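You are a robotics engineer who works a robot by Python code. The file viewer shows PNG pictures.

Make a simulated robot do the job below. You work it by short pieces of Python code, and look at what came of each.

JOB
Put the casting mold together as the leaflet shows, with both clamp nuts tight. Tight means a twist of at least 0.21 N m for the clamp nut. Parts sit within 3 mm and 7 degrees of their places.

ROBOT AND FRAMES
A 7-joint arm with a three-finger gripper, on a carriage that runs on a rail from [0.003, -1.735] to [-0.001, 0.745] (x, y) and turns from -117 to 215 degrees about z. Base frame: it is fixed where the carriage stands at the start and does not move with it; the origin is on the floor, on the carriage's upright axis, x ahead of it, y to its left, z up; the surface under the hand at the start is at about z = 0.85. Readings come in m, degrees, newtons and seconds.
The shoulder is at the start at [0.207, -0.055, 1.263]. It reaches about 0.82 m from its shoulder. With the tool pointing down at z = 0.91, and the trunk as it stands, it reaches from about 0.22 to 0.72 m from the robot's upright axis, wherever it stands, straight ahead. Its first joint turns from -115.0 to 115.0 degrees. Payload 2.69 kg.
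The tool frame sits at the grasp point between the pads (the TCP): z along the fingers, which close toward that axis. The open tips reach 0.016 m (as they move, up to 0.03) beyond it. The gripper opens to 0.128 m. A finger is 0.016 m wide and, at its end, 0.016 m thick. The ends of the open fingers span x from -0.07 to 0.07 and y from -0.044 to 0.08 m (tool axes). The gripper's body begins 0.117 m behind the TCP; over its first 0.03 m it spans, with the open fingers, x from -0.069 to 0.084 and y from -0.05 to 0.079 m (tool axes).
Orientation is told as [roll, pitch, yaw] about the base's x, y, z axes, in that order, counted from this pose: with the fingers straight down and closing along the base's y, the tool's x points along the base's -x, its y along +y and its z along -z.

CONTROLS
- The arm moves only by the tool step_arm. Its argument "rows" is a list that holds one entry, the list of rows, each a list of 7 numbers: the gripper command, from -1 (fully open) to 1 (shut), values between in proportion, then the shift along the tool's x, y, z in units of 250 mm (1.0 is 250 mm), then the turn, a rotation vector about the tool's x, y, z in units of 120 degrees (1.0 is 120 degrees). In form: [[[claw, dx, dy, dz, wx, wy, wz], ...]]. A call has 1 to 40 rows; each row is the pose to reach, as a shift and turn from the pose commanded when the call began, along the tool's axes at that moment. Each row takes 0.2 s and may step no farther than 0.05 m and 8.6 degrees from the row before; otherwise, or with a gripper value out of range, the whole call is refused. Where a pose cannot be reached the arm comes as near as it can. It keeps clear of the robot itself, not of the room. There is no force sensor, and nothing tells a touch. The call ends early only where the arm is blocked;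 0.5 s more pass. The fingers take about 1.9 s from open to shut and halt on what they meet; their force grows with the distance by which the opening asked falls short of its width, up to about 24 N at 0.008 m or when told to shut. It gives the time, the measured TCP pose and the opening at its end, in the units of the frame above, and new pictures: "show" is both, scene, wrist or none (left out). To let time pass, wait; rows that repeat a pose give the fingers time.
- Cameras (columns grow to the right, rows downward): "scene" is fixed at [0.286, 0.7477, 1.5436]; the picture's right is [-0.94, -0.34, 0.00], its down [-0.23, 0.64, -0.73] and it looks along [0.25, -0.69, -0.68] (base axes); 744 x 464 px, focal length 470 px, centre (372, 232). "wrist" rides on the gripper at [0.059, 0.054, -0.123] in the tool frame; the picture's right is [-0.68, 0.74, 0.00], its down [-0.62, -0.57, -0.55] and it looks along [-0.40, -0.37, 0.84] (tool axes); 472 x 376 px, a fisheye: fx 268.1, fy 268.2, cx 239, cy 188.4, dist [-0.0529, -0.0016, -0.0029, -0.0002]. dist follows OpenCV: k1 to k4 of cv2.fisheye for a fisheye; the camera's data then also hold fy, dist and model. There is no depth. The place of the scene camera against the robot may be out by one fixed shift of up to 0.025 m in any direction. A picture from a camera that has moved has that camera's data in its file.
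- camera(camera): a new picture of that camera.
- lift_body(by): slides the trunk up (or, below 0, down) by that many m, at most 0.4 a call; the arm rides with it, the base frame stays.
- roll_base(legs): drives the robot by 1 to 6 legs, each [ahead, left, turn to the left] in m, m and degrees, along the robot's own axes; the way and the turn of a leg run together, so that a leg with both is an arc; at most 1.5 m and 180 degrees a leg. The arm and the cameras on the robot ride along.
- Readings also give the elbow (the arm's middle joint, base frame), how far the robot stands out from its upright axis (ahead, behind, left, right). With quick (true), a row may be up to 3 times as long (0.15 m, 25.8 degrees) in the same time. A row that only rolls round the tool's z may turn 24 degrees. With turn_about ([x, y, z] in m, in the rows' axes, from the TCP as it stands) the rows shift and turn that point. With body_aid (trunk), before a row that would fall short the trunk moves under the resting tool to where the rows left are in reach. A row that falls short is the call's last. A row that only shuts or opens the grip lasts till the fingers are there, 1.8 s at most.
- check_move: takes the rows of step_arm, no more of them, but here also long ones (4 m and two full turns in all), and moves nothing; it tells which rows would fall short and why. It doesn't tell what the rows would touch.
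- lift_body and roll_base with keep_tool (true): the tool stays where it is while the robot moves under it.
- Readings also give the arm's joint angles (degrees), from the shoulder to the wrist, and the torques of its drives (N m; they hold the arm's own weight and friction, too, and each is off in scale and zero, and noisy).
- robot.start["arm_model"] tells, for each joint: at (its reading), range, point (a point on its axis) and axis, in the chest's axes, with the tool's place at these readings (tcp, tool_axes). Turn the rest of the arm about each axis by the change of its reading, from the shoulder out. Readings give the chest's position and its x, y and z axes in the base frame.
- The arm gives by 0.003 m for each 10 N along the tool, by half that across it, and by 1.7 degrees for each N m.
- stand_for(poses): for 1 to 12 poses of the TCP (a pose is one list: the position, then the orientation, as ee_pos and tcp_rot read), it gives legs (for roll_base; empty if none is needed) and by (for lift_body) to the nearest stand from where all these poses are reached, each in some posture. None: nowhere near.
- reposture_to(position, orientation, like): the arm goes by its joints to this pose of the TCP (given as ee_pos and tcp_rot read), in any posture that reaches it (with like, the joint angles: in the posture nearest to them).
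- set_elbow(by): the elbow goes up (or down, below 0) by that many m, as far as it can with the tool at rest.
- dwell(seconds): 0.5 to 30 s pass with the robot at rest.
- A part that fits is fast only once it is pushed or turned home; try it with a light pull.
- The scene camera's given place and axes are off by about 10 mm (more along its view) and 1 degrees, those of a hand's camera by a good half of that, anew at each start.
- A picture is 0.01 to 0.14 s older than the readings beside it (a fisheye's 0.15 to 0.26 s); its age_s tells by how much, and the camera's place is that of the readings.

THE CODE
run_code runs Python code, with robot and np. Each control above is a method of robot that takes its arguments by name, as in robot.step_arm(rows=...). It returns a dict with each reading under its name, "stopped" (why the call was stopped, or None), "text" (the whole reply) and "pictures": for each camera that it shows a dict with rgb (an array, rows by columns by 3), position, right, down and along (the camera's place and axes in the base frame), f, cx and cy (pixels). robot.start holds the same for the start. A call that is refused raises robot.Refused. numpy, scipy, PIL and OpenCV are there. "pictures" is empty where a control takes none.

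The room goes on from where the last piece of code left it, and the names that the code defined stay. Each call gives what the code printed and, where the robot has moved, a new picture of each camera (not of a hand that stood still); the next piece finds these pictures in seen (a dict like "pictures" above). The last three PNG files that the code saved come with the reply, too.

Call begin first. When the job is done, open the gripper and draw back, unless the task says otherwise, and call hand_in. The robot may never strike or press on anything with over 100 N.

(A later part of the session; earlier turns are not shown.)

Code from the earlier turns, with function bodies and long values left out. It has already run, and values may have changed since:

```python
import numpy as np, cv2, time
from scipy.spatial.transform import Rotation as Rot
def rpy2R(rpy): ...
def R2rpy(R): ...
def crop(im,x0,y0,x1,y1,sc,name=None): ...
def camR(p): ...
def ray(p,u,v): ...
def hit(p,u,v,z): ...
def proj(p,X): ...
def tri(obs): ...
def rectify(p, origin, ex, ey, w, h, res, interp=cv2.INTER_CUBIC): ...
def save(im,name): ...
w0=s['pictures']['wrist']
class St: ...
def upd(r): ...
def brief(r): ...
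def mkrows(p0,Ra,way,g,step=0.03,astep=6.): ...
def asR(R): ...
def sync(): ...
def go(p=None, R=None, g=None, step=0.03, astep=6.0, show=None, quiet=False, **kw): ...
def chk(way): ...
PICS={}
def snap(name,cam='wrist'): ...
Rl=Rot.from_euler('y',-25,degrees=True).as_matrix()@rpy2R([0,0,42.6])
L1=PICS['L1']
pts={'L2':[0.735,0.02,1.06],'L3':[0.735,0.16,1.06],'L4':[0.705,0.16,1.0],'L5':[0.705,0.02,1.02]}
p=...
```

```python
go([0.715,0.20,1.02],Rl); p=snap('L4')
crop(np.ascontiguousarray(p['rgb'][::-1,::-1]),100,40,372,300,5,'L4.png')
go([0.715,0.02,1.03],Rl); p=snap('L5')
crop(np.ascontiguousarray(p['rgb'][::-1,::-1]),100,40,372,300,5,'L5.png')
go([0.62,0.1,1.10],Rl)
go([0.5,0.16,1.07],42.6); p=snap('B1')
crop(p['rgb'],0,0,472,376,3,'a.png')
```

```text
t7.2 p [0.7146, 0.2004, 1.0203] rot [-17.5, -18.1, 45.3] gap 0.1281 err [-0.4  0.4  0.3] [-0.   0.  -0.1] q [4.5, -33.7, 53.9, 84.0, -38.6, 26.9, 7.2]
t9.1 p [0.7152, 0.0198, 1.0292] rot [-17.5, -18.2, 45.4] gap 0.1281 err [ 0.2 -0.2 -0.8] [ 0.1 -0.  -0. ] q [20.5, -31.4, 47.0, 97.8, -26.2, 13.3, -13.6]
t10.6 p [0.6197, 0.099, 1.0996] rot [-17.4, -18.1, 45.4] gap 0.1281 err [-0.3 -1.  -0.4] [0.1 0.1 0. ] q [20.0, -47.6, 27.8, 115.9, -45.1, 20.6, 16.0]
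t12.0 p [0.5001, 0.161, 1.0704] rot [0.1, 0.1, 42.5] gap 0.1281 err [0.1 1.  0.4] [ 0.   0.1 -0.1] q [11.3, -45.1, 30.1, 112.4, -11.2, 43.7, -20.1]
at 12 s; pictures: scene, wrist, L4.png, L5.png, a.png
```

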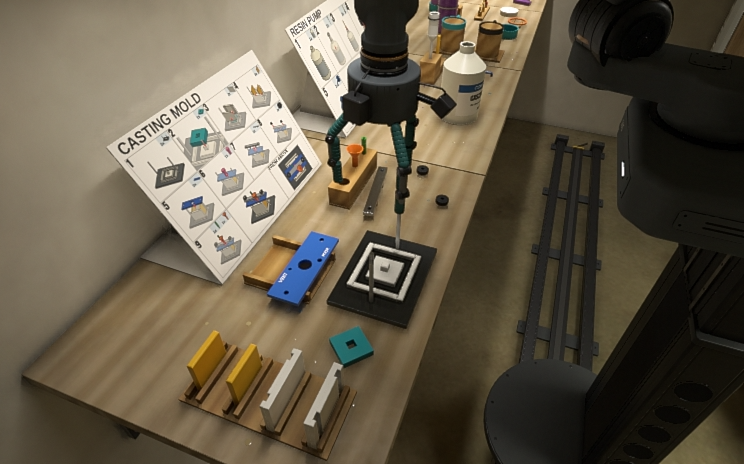

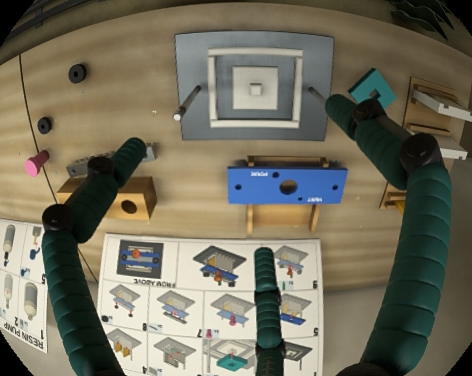

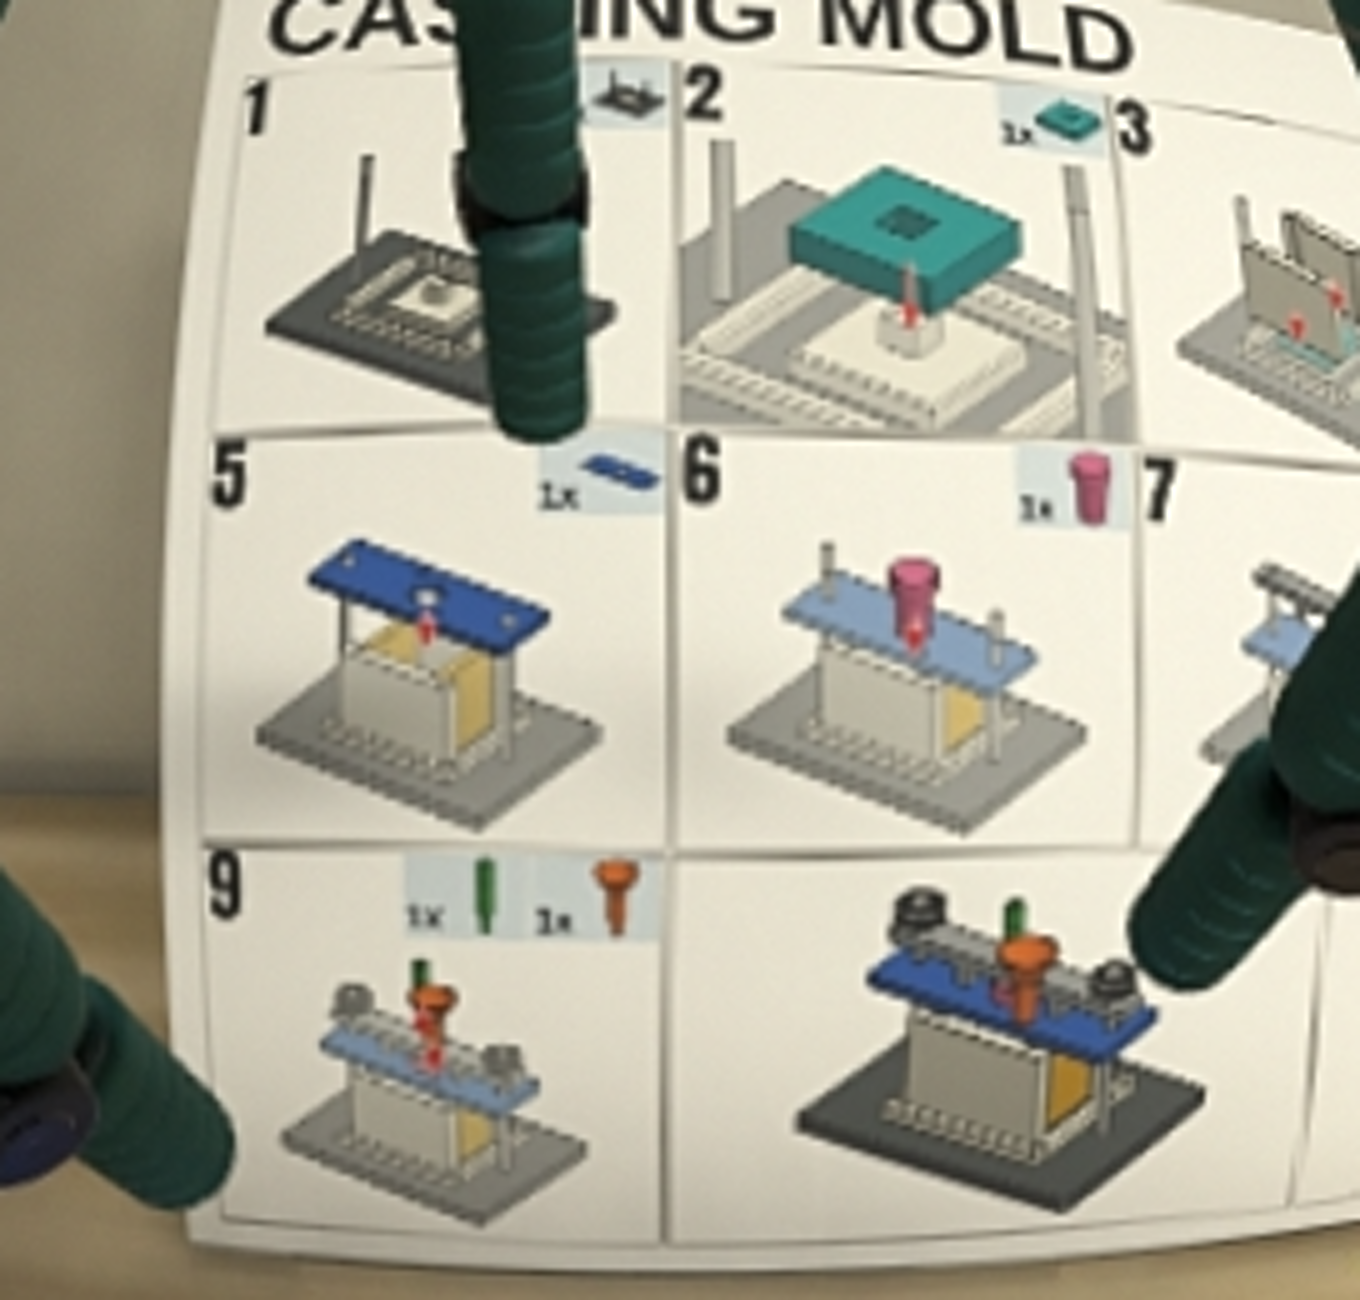

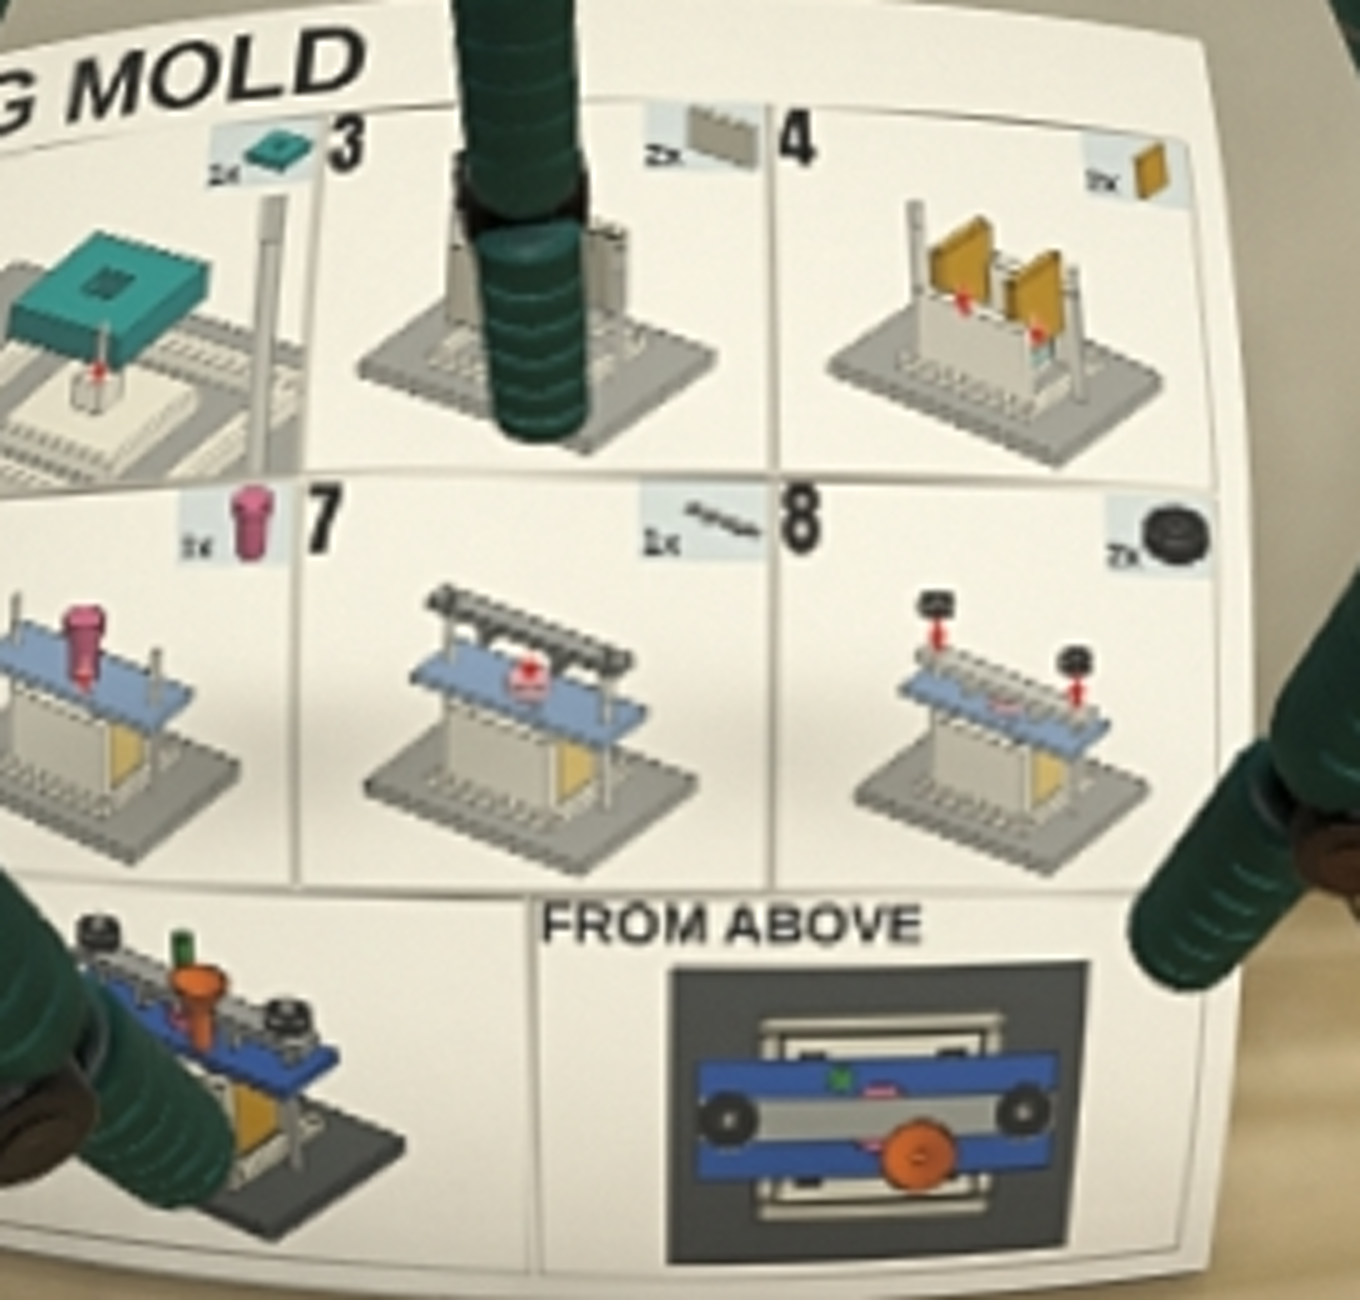

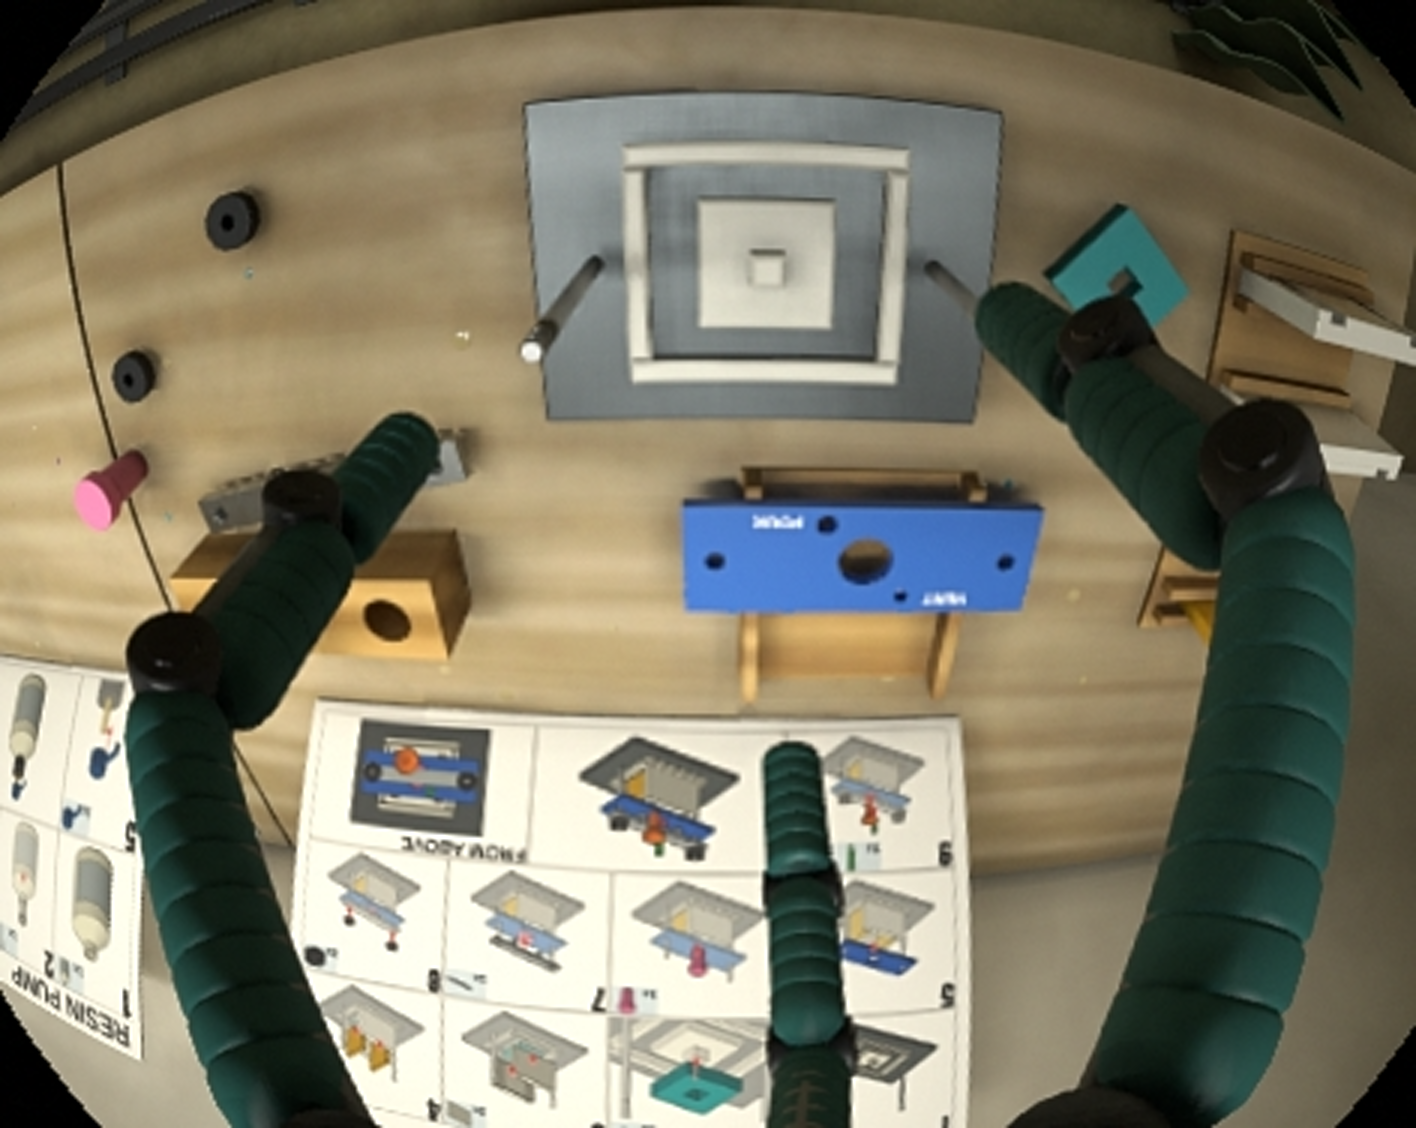

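```python
go([0.5,0.0,1.10],42.6)
r=robot.roll_base(legs=[[0,0.2,0]]); print(r['text']); upd(r); sync()
```

```text
t13.7 p [0.4994, -0.0005, 1.1002] rot [0.3, 0.0, 42.5] gap 0.1281 err [-0.6 -0.5  0.2] [ 0.2  0.2 -0.1] q [27.5, -40.9, 20.8, 120.3, -11.3, 45.4, -41.3]
t: 15.9
ee_pos: [0.4986, 0.2006, 1.0985]
tcp_rot: [0.2, 0.0, 42.4]
finger_gap: 0.1281
joint angles: [27.3, -40.8, 20.8, 120.2, -11.6, 45.4, -41.0]
joint torques: [0.15, -0.96, -10.57, -4.67, 0.2, 0.06, -0.15]
elbow: [0.3314, 0.1585, 1.5389]
trunk travel left (down, up): [-0.9, 0.09]
robot x, y, heading: [-0.0016, 0.203, 0.0]
stands out: [0.587, 0.219, 0.753, 2.148]
chest position: [-0.0004, 0.2014, 1.2828]
chest axes: [[1.0, -0.0016, 0.0], [0.0016, 1.0, 0.0004], [0.0, -0.0004, 1.0]]
at 16 s; pictures: scene, wrist
```

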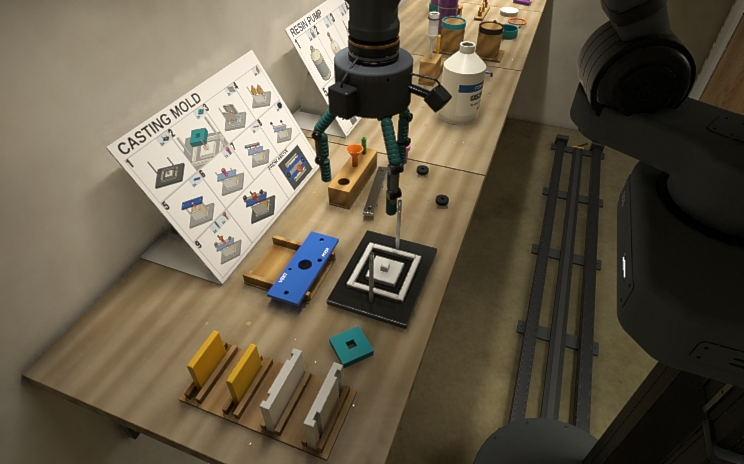

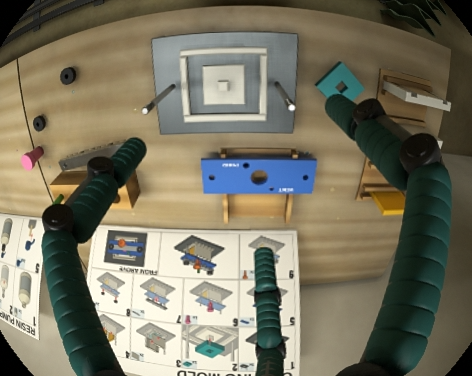

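```python
def view(target,az,z,back,tilt=0):
    d=np.array([np.cos(np.radians(az)),np.sin(np.radians(az)),0]); side=np.cross([0,0,1],d)
    R=Rot.from_rotvec(side*np.radians(tilt)).as_matrix()@rpy2R([0,0,az+42.6])
    return np.array([target[0],target[1],z])-back*d,R
B=[0.485,0.178]
vs=[(0,1.05,0.06,0),(45,1.05,0.04,0),(90,1.05,0.06,0),(90,1.08,0.0,15),(20,1.07,-0.02,20),(-45,1.05,0.05,0),(-90,1.05,0.06,0),(-90,1.08,0.0,15),(-135,1.05,0.05,0),(-175,1.05,0.06,0),(-150,1.12,0.08,0),(-60,1.14,0.08,0),(0,1.05,0.0,0)]
way=[view(B,*v) for v in vs]
for i,(p_,R_) in enumerate(way):
    r=go(p_,R_)
    if r['stopped']: break
    snap('C%d'%i)
def sheet(names,name,cols=3,sc=1):
    ims=[PICS[n]['rgb'] for n in names]
    while len(ims)%cols: ims.append(ims[0]*0)
    im=np.vstack([np.hstack(ims[i:i+cols]) for i in range(0,len(ims),cols)])
    if sc!=1: im=cv2.resize(im,None,fx=sc,fy=sc,interpolation=cv2.INTER_CUBIC)
    save(im,name)
sheet(['C%d'%i for i in range(12)],'a.png')
```

```text
t17.0 p [0.4246, 0.1788, 1.0527] rot [0.0, -0.1, 42.4] gap 0.1281 err [-0.4  0.8  2.7] [ 0.1 -0.1 -0.2] q [32.4, -47.1, 19.8, 141.1, -5.3, 22.1, -33.6]
t19.3 p [0.4573, 0.15, 1.051] rot [-0.2, -0.1, 87.6] gap 0.1281 err [0.6 0.3 1. ] [ 0.1 -0.2 -0. ] q [40.2, -50.4, 24.7, 130.6, -7.3, 28.4, -84.7]
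t21.4 p [0.4862, 0.1194, 1.0502] rot [0.1, 0.0, 132.5] gap 0.1281 err [1.2 1.4 0.2] [-0.1  0.1 -0.1] q [44.4, -49.5, 28.9, 121.5, -8.8, 34.5, -136.5]
t22.6 p [0.4856, 0.1788, 1.0808] rot [10.3, 11.0, 133.4] gap 0.1281 err [0.6 0.8 0.8] [-0.   0.  -0.2] q [29.4, -53.0, 25.7, 120.1, -33.6, 49.3, -105.4]
t25.6 p [0.5044, 0.1867, 1.071] rot [13.5, 14.6, 64.5] gap 0.1281 err [0.6 1.9 1. ] [-0.2 -0.3  0.2] q [24.9, -37.2, 40.5, 95.5, -24.3, 75.2, -69.7]
t28.5 p [0.4509, 0.2141, 1.0492] rot [0.3, -0.2, -2.5] gap 0.1281 err [ 1.3  0.7 -0.8] [ 0.3 -0.2 -0.1] q [30.8, -50.6, 23.7, 133.4, -6.4, 26.2, 15.5]
t30.7 p [0.4852, 0.2394, 1.0505] rot [0.1, -0.2, -47.7] gap 0.1281 err [0.2 1.4 0.5] [-0.1 -0.2 -0.3] q [24.2, -44.5, 26.9, 125.9, -8.6, 31.3, 60.4]
t32.0 p [0.4857, 0.1797, 1.0811] rot [10.3, 10.8, -46.3] gap 0.1281 err [0.7 1.7 1.1] [-0.1 -0.1  0.1] q [41.5, -43.4, 24.7, 122.2, 15.7, 41.1, 16.6]
t34.1 p [0.5217, 0.2127, 1.0507] rot [0.0, 0.1, -92.5] gap 0.1281 err [ 1.3 -0.7  0.7] [ 0.1 -0.  -0.1] q [18.4, -29.5, 29.3, 120.7, -8.7, 34.8, 94.4]
t36.0 p [0.5458, 0.1854, 1.0506] rot [0.0, -0.1, -132.4] gap 0.1281 err [1.  2.2 0.6] [-0.1  0.1  0. ] q [19.0, -25.0, 32.4, 114.6, -9.9, 38.5, 128.4]
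t37.5 p [0.5541, 0.2205, 1.1203] rot [0.2, -0.3, -107.2] gap 0.1281 err [-0.2  2.5  0.3] [-0.3 -0.1  0.2] q [17.0, -27.8, 24.7, 107.0, -15.3, 56.3, 103.2]
t41.0 p [0.4459, 0.2501, 1.1414] rot [-0.2, -0.2, -17.0] gap 0.1281 err [0.9 2.8 1.4] [-0.3 -0.1  0.4] q [23.5, -48.4, 8.2, 127.1, -14.0, 52.0, 28.2]
t43.5 p [0.4857, 0.1784, 1.051] rot [0.0, -0.2, 42.7] gap 0.1281 err [0.7 0.4 1. ] [ 0.1 -0.1  0.1] q [36.2, -49.4, 28.0, 123.8, -8.2, 32.5, -38.0]
at 44 s; pictures: scene, wrist, a.png
```

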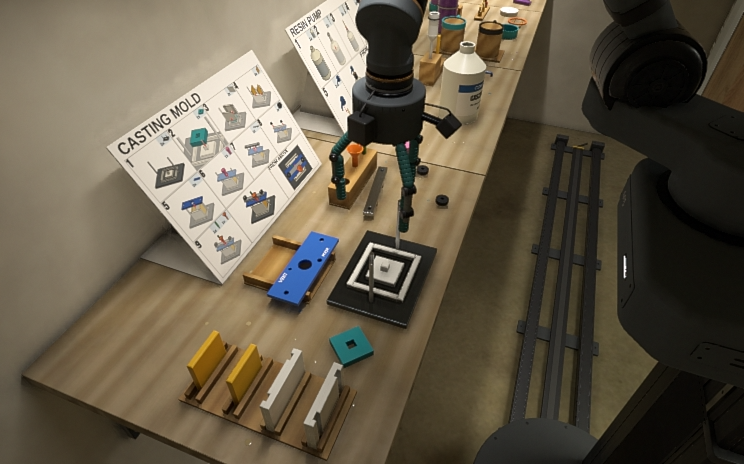

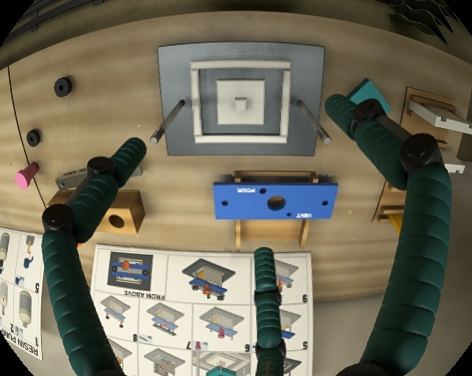

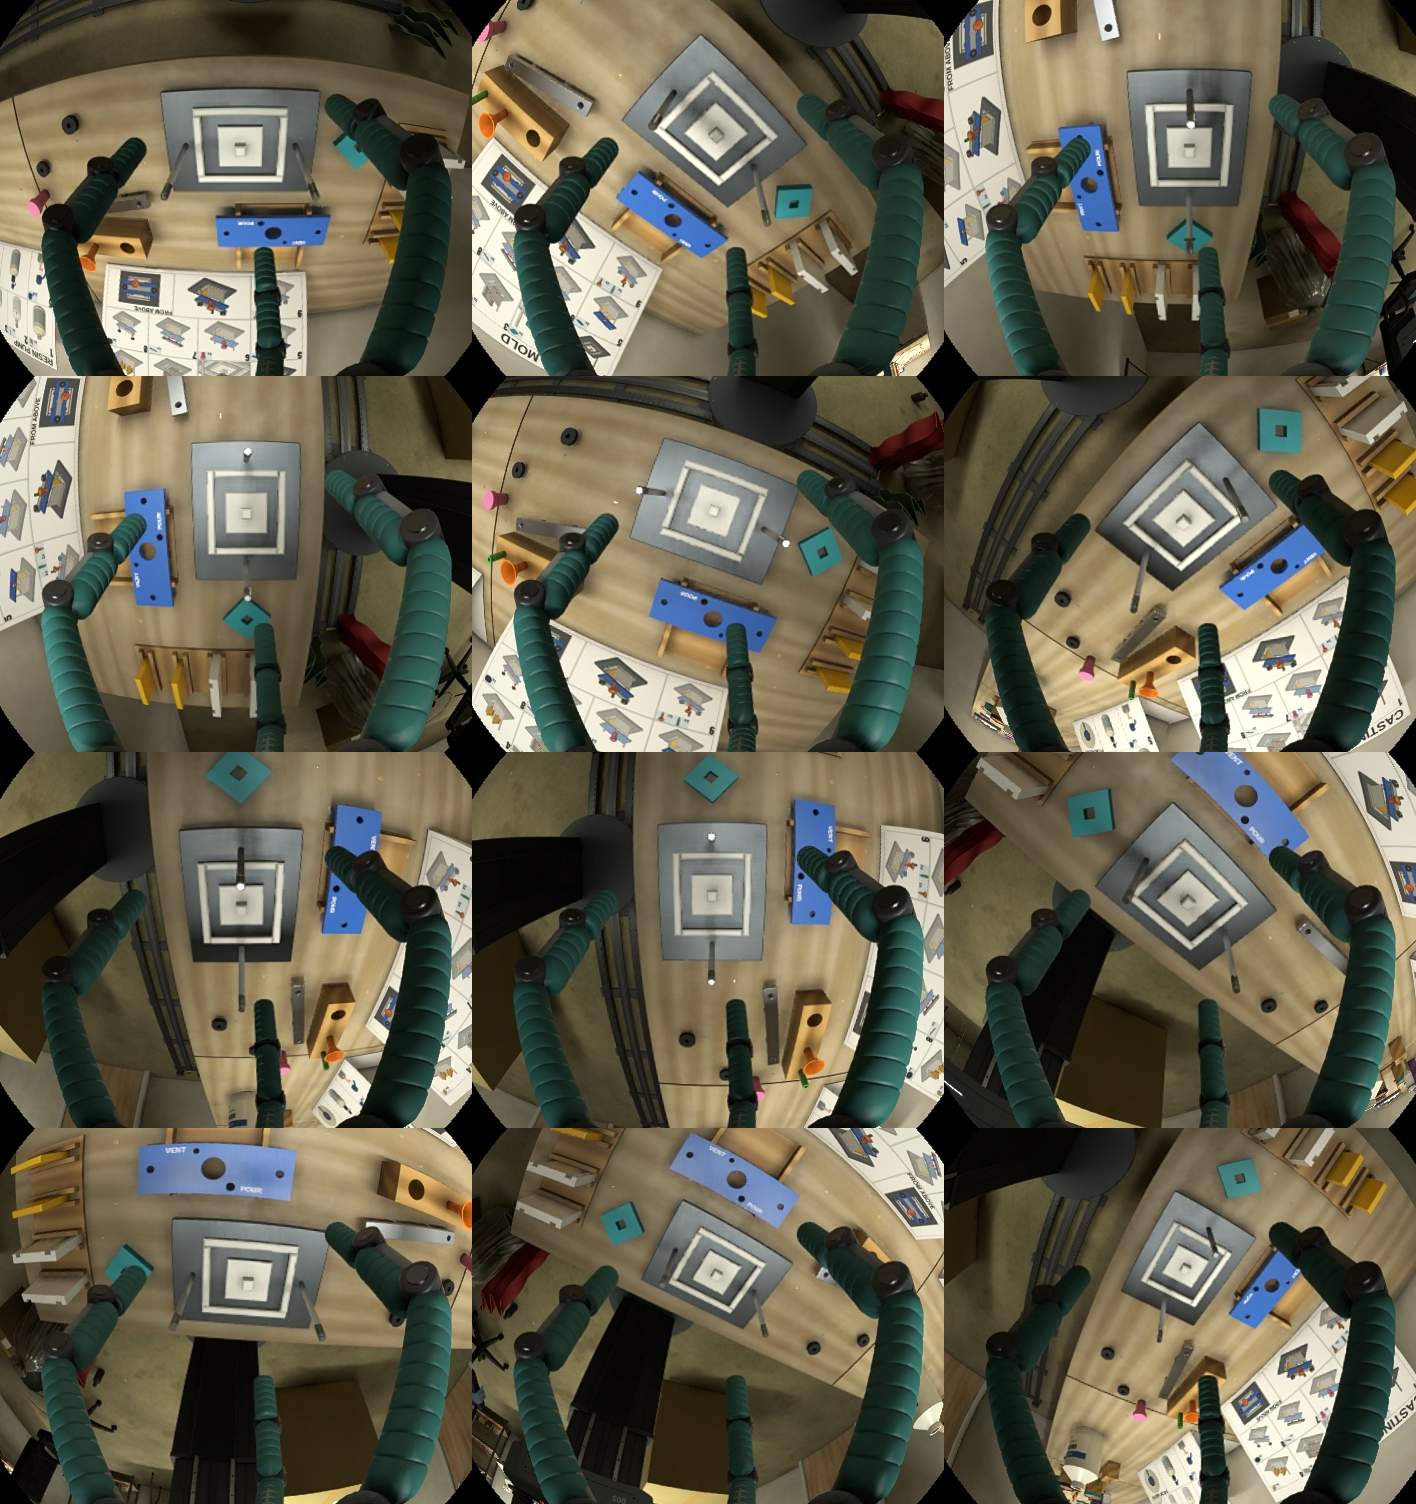

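```python
import pickle
pickle.dump(PICS,open('pics.pkl','wb'))
def top(p,cx,cy,z,w,h,res):
    # top view: picture right = -y, picture down = -x (as seen from robot)
    return rectify(p,[cx+h/2,cy+w/2,z],[0,-1,0],[-1,0,0],w,h,res)
def t2w(u,v,cx,cy,z,w,h,res): return np.array([cx+h/2-v*res,cy+w/2-u*res,z])
for n in ['C4','C3','C9']:
    save(top(PICS[n],0.56,0.2,0.86,0.7,0.45,0.0005),n+'.png')
# mean camera offset from data
for n in PICS:
    p=PICS[n]; print(n,(p['tR'].T@(p['position']-p['tp'])).round(4),np.degrees(Rot.from_matrix(p['tR'].T@camR(p)).as_rotvec()).round(2))
```

```text
L1 [ 0.0598  0.0566 -0.1232] [-16.94 -38.18 127.9 ]
L2 [ 0.0594  0.054  -0.1225] [-16.75 -38.3  127.95]
L3 [ 0.0579  0.0546 -0.1241] [-16.79 -38.26 128.01]
L4 [ 0.0588  0.0534 -0.1239] [-16.85 -38.31 127.91]
L5 [ 0.0584  0.0547 -0.1233] [-16.8  -37.96 128.04]
B1 [ 0.0592  0.0553 -0.1222] [-16.86 -38.23 127.93]
C0 [ 0.0596  0.0539 -0.1231] [-16.92 -38.22 128.04]
C1 [ 0.0591  0.0535 -0.124 ] [-16.7  -38.17 127.81]
C2 [ 0.0575  0.0551 -0.1241] [-16.89 -38.17 127.89]
C3 [ 0.0611  0.0536 -0.1238] [-16.85 -38.19 128.07]
C4 [ 0.0583  0.0538 -0.1232] [-16.79 -38.1  128.13]
C5 [ 0.0587  0.054  -0.1236] [-16.67 -38.43 128.03]
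C6 [ 0.0608  0.0547 -0.1232] [-16.87 -38.25 127.96]
C7 [ 0.0586  0.0551 -0.1237] [-16.77 -38.22 128.17]
C8 [ 0.0607  0.0544 -0.1233] [-16.79 -38.31 127.94]
C9 [ 0.0594  0.0546 -0.1229] [-16.78 -38.39 127.92]
C10 [ 0.058   0.0539 -0.1239] [-16.51 -38.21 128.13]
C11 [ 0.0592  0.0532 -0.1241] [-16.85 -38.16 128.07]
C12 [ 0.0585  0.0554 -0.1252] [-16.82 -38.24 128.07]
at 44 s; pictures: C4.png, C3.png, C9.png
```

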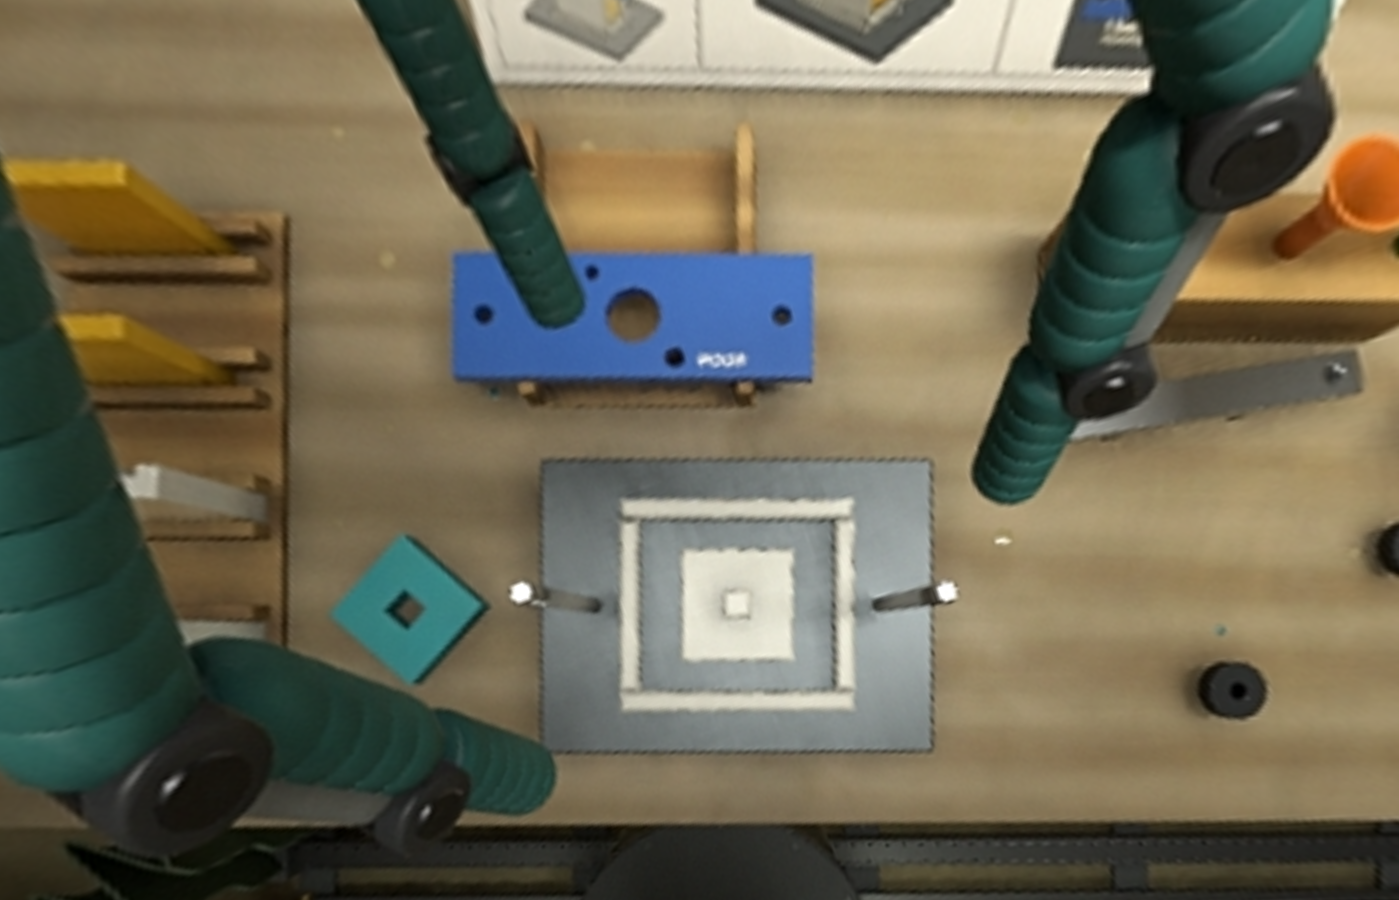

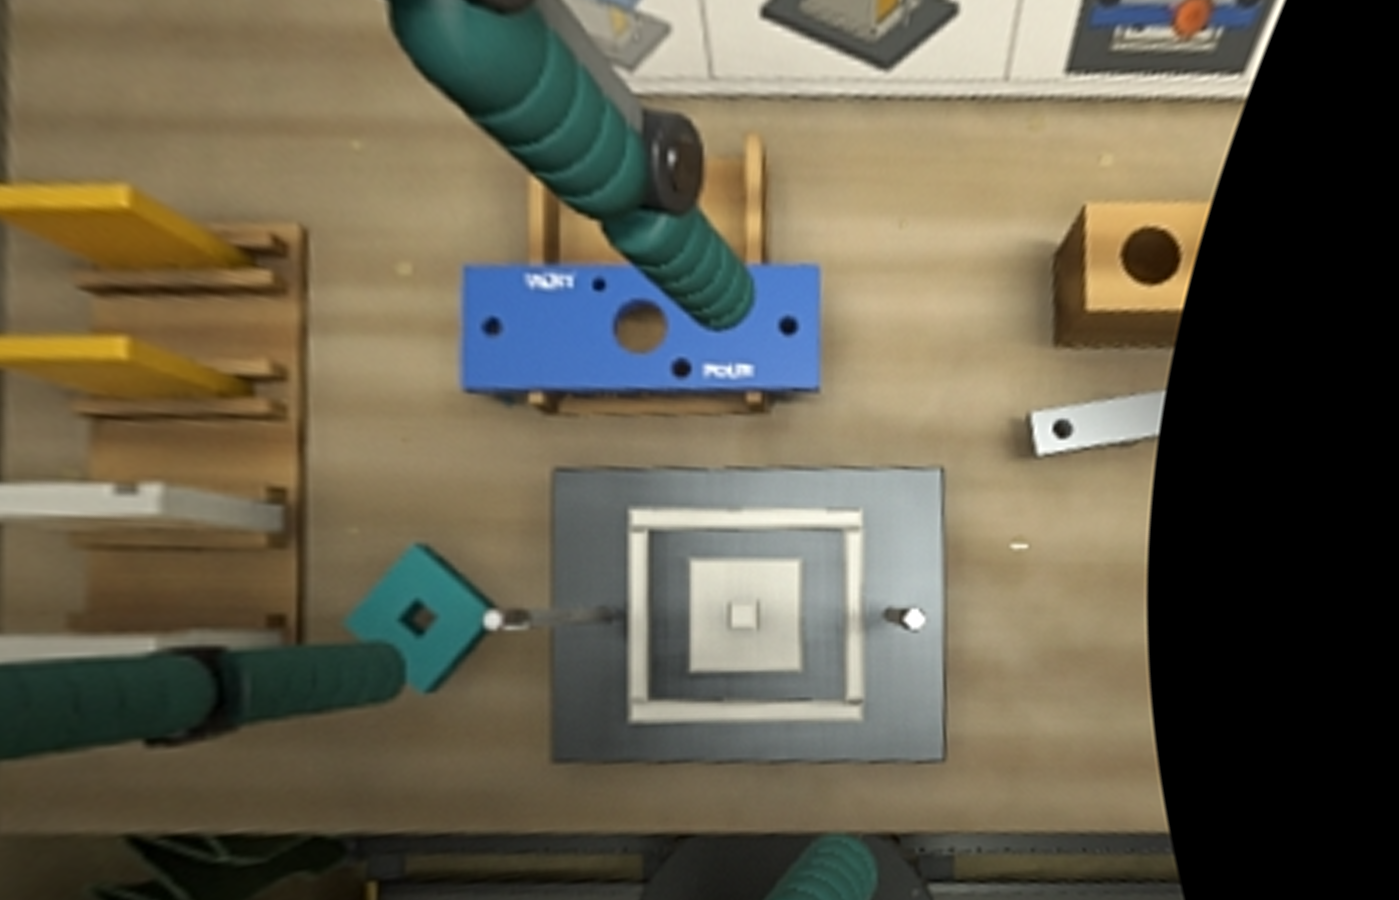

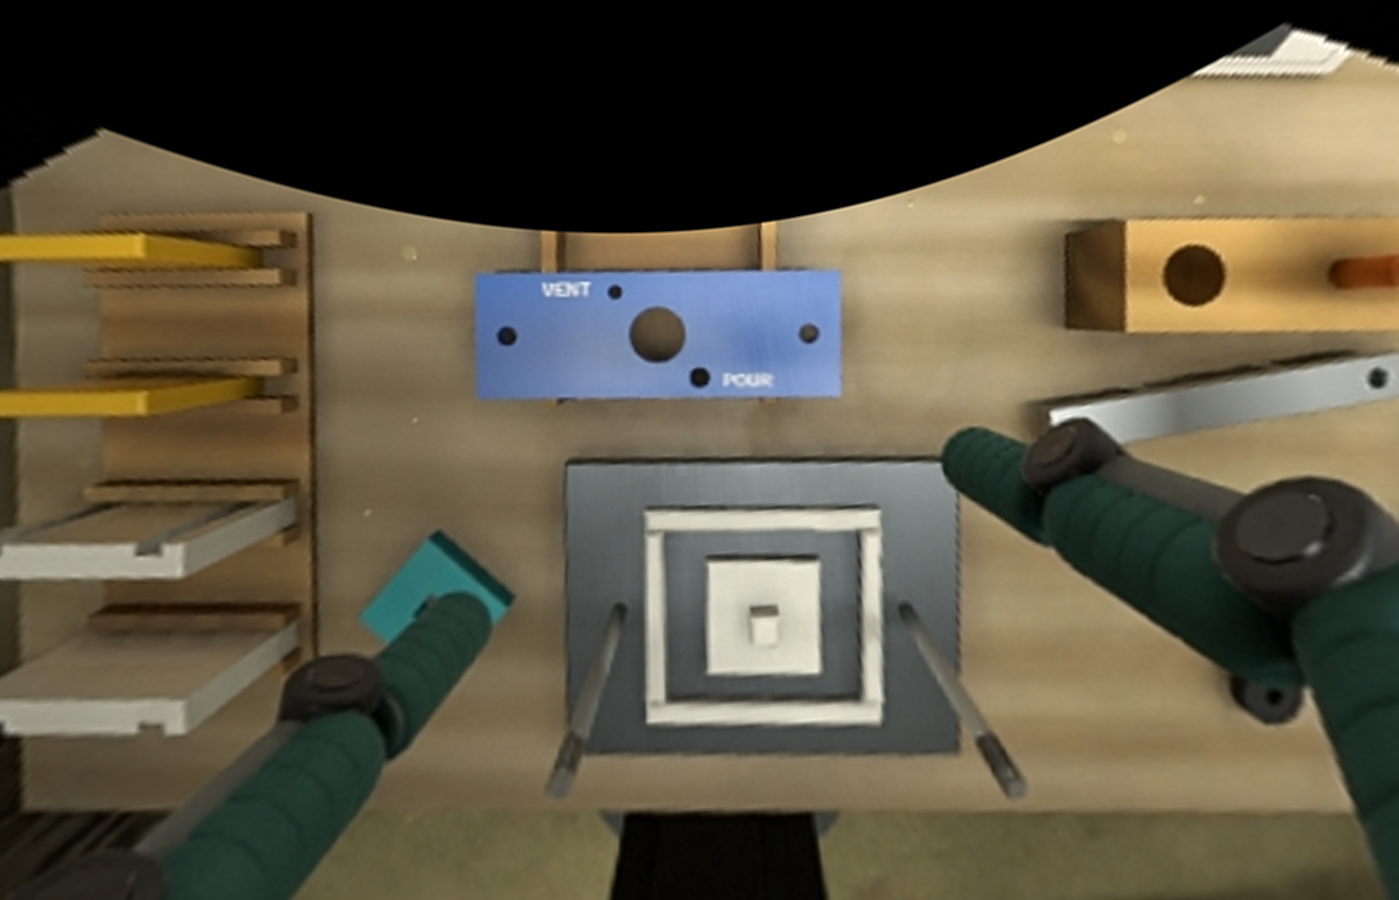

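```python
lib3=r'''
from scipy.optimize import least_squares
from scipy import ndimage as ndi
HE0=(np.array([0.0592,0.0544,-0.1235]),Rot.from_rotvec(np.radians([-16.8,-38.24,128.0])).as_matrix())
def toolpose(p):
    # fuse the TCP reading with the pose implied by the picture's camera data
    if 'raw' not in p: p['raw']=(np.array(p['position']),camR(p))
    c,Rc=p['raw']
    R2=Rc@HE0[1].T
    R=Rot.from_matrix([p['tR'],R2]).mean().as_matrix()
    t2=c-R@HE0[0]
    return (p['tp']+t2)/2,R
def setcam(p,t,R,he):
    q=dict(p); Rc=R@he[1]
    q['position']=t+R@he[0]; q['right'],q['down'],q['along']=Rc[:,0],Rc[:,1],Rc[:,2]; q['T']=t; q['TR']=R
    return q
def top(p,cx,cy,z,w,h,res):
    return rectify(p,[cx+h/2,cy+w/2,z],[0,-1,0],[-1,0,0],w,h,res)
def t2w(u,v,cx,cy,z,w,h,res): return np.array([cx+h/2-v*res,cy+w/2-u*res,z])
'''
open('lib3.py','w').write(lib3); exec(lib3)
def o(n,u,v):
    X=t2w(u,v,0.56,0.2,0.86,0.7,0.45,0.0005); return (PICS[n],*proj(PICS[n],X))
print(tri([o('C4',633,314),o('C3',640,326),o('C9',657,334)]))
print(tri([o('C4',387,260),o('C3',405,268),o('C9',409,253)]))
print(tri([o('C4',738,604),o('C3',742,614),o('C9',765,630)]))
print(tri([o('C4',520,593),o('C3',492,620),o('C9',558,788)]))
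print(tri([o('C4',946,592),o('C3',913,618),o('C9',1015,788)]))
# finger mask (open)
names=['B1']+['C%d'%i for i in range(13)]
st=np.stack([PICS[n]['rgb'].astype(float) for n in names+['L1','L2','L3']])
mx=st[...,0].max(0); 
FM=(np.percentile(st[...,0],90,axis=0)<95)
FM=ndi.binary_opening(FM,iterations=1); FM=ndi.binary_dilation(FM,iterations=4)
save((PICS['C0']['rgb']*(~FM)[...,None]).astype(np.uint8),'a.png')
tiles=[top(PICS[n],0.62,0.23,0.885,0.22,0.11,0.0005) for n in names]
tiles.append(tiles[0]*0)
save(np.vstack([np.hstack(tiles[i:i+3]) for i in range(0,15,3)]),'b.png')
```

```text
(array([0.61738701, 0.22488445, 0.87983388]), [array([-3.2, -2.4]), array([-1.8,  0.2]), array([-4.9,  0.8])])
(array([0.65995245, 0.35790816, 0.84482846]), [array([-2.5, -2.2]), array([-1. ,  0.6]), array([-3.3,  0.6])])
(array([0.48116531, 0.17528878, 0.88538167]), [array([-3.8, -2.4]), array([-2. , -0.3]), array([-4.9,  0.7])])
(array([0.48149235, 0.24530954, 0.9831161 ]), [array([-4.2, -3.7]), array([-2.3, -0.2]), array([-5.3,  1.3])])
(array([0.48244464, 0.10648374, 0.98261434]), [array([-4.4, -2.7]), array([-3. , -0.2]), array([-5.3,  0.2])])
at 44 s; pictures: a.png, b.png
```

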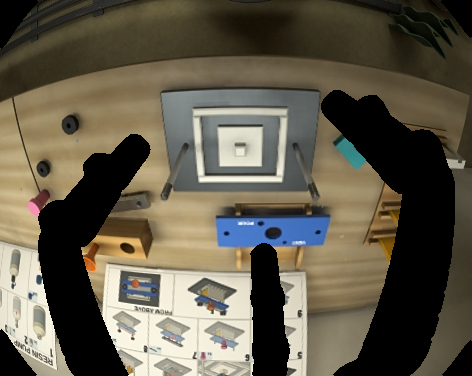

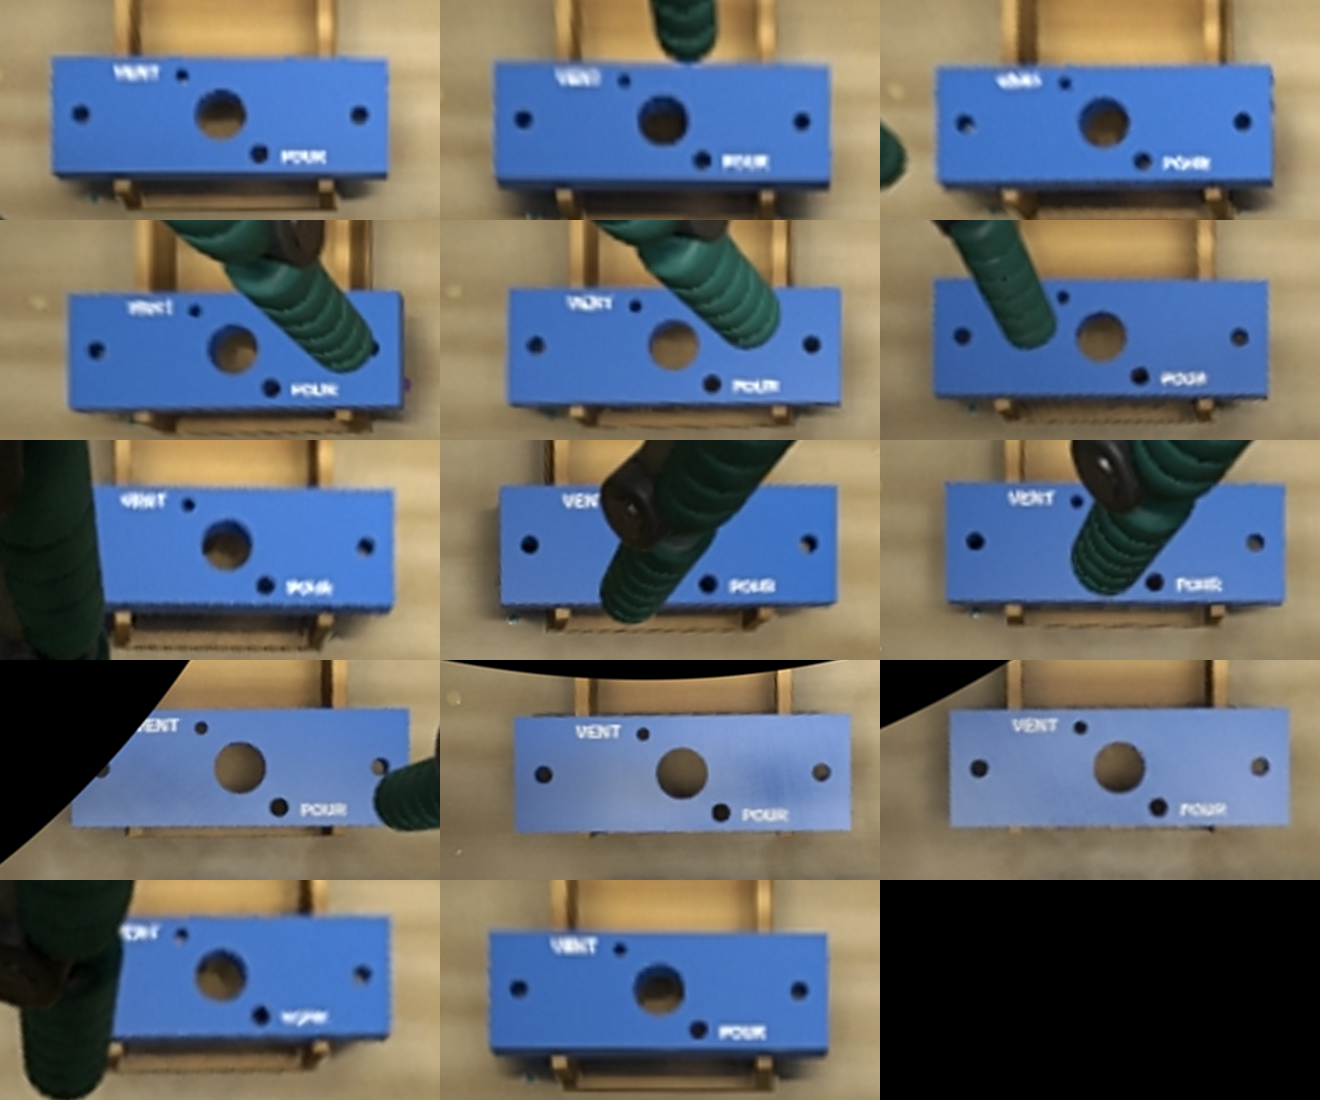

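```python
lib4=r'''
def blob(p,X,rad,chan,sign,res=0.00025,mask=None,ring=1.7):
    # centroid of a dark(-1)/bright(+1) blob on horizontal plane through X
    X=np.array(X,float); w=rad*2*(ring+0.6)
    for it in range(3):
        uv=proj(p,X+np.array([[a,b,0] for a in (-1,0,1) for b in (-1,0,1)])*rad*ring*0.9)
        H,W=p['rgb'].shape[:2]
        if (uv<2).any() or (uv[:,0]>W-3).any() or (uv[:,1]>H-3).any(): return None
        if mask is not None and mask[uv[:,1].astype(int),uv[:,0].astype(int)].any(): return None
        im=top(p,X[0],X[1],X[2],w,w,res).astype(float)@np.array(chan)*sign
        n=im.shape[0]; yy,xx=np.mgrid[:im.shape[0],:im.shape[1]]; rr=np.hypot(xx-w/2/res,yy-w/2/res)*res
        bg=np.median(im[(rr>rad*1.35)&(rr<rad*ring)]); fg=np.percentile(im[rr<rad],60)
        if fg-bg<8: return None
        wt=np.clip(((im-bg)/(fg-bg)-0.25)/0.4,0,1)*(rr<rad*1.45)
        if wt.sum()<3: return None
        X=t2w((wt*xx).sum()/wt.sum(),(wt*yy).sum()/wt.sum(),X[0],X[1],X[2],w,w,res)
    return X,np.sqrt(wt.sum()/np.pi)*res
def BA(obs,pts,he,fixhe=False,sp=0.0005,sr=0.1,spx=0.3,fixpts=(),verbose=True):
    # obs: list (img,pt,u,v)
    ims=sorted(set(o[0] for o in obs)); pn=sorted(set(o[1] for o in obs)-set(fixpts))
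    tp={n:toolpose(PICS[n]) for n in ims}
    by={n:[o for o in obs if o[0]==n] for n in ims}
    x0=np.concatenate([np.zeros(6),np.zeros(6*len(ims)),np.zeros(3*len(pn))])
    def unpack(x):
        h=he if fixhe else (he[0]+x[:3]*1e-3,he[1]@Rot.from_rotvec(np.radians(x[3:6])).as_matrix())
        cams={}
        for i,n in enumerate(ims):
            d=x[6+6*i:12+6*i]; t,R=tp[n]
            cams[n]=setcam(PICS[n],t+d[:3]*1e-3,Rot.from_rotvec(np.radians(d[3:])).as_matrix()@R,h)
        P={k:np.array(pts[k]) for k in pts}
        for j,k in enumerate(pn): P[k]=np.array(pts[k])+x[6+6*len(ims)+3*j:][:3]*1e-3
        return h,cams,P
    def res(x):
        h,cams,P=unpack(x); out=[]
        for n in ims:
            e=(proj(cams[n],np.array([P[o[1]] for o in by[n]]))-np.array([o[2:] for o in by[n]]))/spx
            m=np.linalg.norm(e,axis=1,keepdims=True); e=e*np.sqrt(np.log1p((m/2)**2)*4/np.maximum(m,1e-9)**2)
            out.append(e.ravel())
        d=x[6:6+6*len(ims)].reshape(-1,6)
        out.append((d[:,:3]/(sp*1e3)).ravel()); out.append((d[:,3:]/sr).ravel()); out.append(x[:3]/10); out.append(x[3:6]/2); out.append(x[6+6*len(ims):]/100)
        return np.concatenate(out)
    sol=least_squares(res,x0,method='lm' if len(x0)<400 else 'trf')
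    h,cams,P=unpack(sol.x)
    if verbose:
        cov=np.linalg.inv(sol.jac.T@sol.jac)
        print('he d',sol.x[:6].round(2),'sd',np.sqrt(np.diag(cov)[:6]).round(2))
        d=sol.x[6:6+6*len(ims)].reshape(-1,6); print('pose rms',d.std(0).round(2))
        e=np.array([np.linalg.norm(proj(cams[o[0]],P[o[1]])-o[2:]) for o in obs]); print('n',len(e),'px med',np.median(e).round(2),'90%',np.percentile(e,90).round(2))
    return h,cams,P
'''
open('lib4.py','w').write(lib4); exec(lib4)
for n in PICS: toolpose(PICS[n])
pour={'B1':(260,154),'C0':(702,160),'C1':(1143,161),'C2':(271,387),'C3':(712,384),'C4':(1141,376),'C5':(265,585),'C6':(708,584),'C7':(1155,582),'C8':(279,807),'C9':(721,812),'C10':(1158,807),'C11':(261,1016),'C12':(699,1030)}
rel={'pour':(0,0,.0046),'ctr':(-39,-39,.0125),'vent':(-78,-78,.0035),'hL':(-178,-39,.0045),'hR':(100,-39,.0045)}
obs=[]; pts={}
for n,(u,v) in pour.items():
    u%=440; v%=220
    for k,(du,dv,rad) in rel.items():
        X=t2w(u+du,v+dv,0.62,0.23,0.885,0.22,0.11,0.0005)
        b=blob(PICS[n],X,rad,[0,0,1],-1,mask=FM,ring=1.6)
        if b: obs.append((n,k,*proj(PICS[n],b[0]))); pts[k]=b[0]
he,cams,P=BA(obs,pts,HE0)
for k in P: print(k,P[k].round(4))
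```

```text
he d [ 4.57  4.28 -3.3  -0.43 -0.92 -0.29] sd [1.36 1.26 2.95 0.16 0.25 0.39]
pose rms [0.33 0.36 0.23 0.05 0.07 0.04]
n 56 px med 0.09 90% 0.18
pour [0.6016 0.2054 0.8797]
ctr [0.6219 0.2253 0.8797]
vent [0.6423 0.2453 0.8801]
hL [0.6218 0.2971 0.8798]
hR [0.6222 0.1536 0.8798]
at 44 s; pictures: none, as the robot has not moved
```

```python
def mosaic(cs,cx,cy,z,w,h,res,mask=FM):
    st=[]
    for c in cs:
        im=top(c,cx,cy,z,w,h,res).astype(np.float32)
        m=dict(c); m['rgb']=np.repeat((~mask)[...,None],3,2).astype(np.uint8)*255
        mm=top(m,cx,cy,z,w,h,res)[...,0]>250
        im[~mm]=np.nan; st.append(im)
    return np.nan_to_num(np.nanmedian(np.stack(st),0)).astype(np.uint8)
import warnings; warnings.filterwarnings('ignore')
M=mosaic(list(cams.values()),0.58,0.17,0.85,0.8,0.45,0.0005)
save(M,'a.png')
```

```text
at 44 s; pictures: a.png
```

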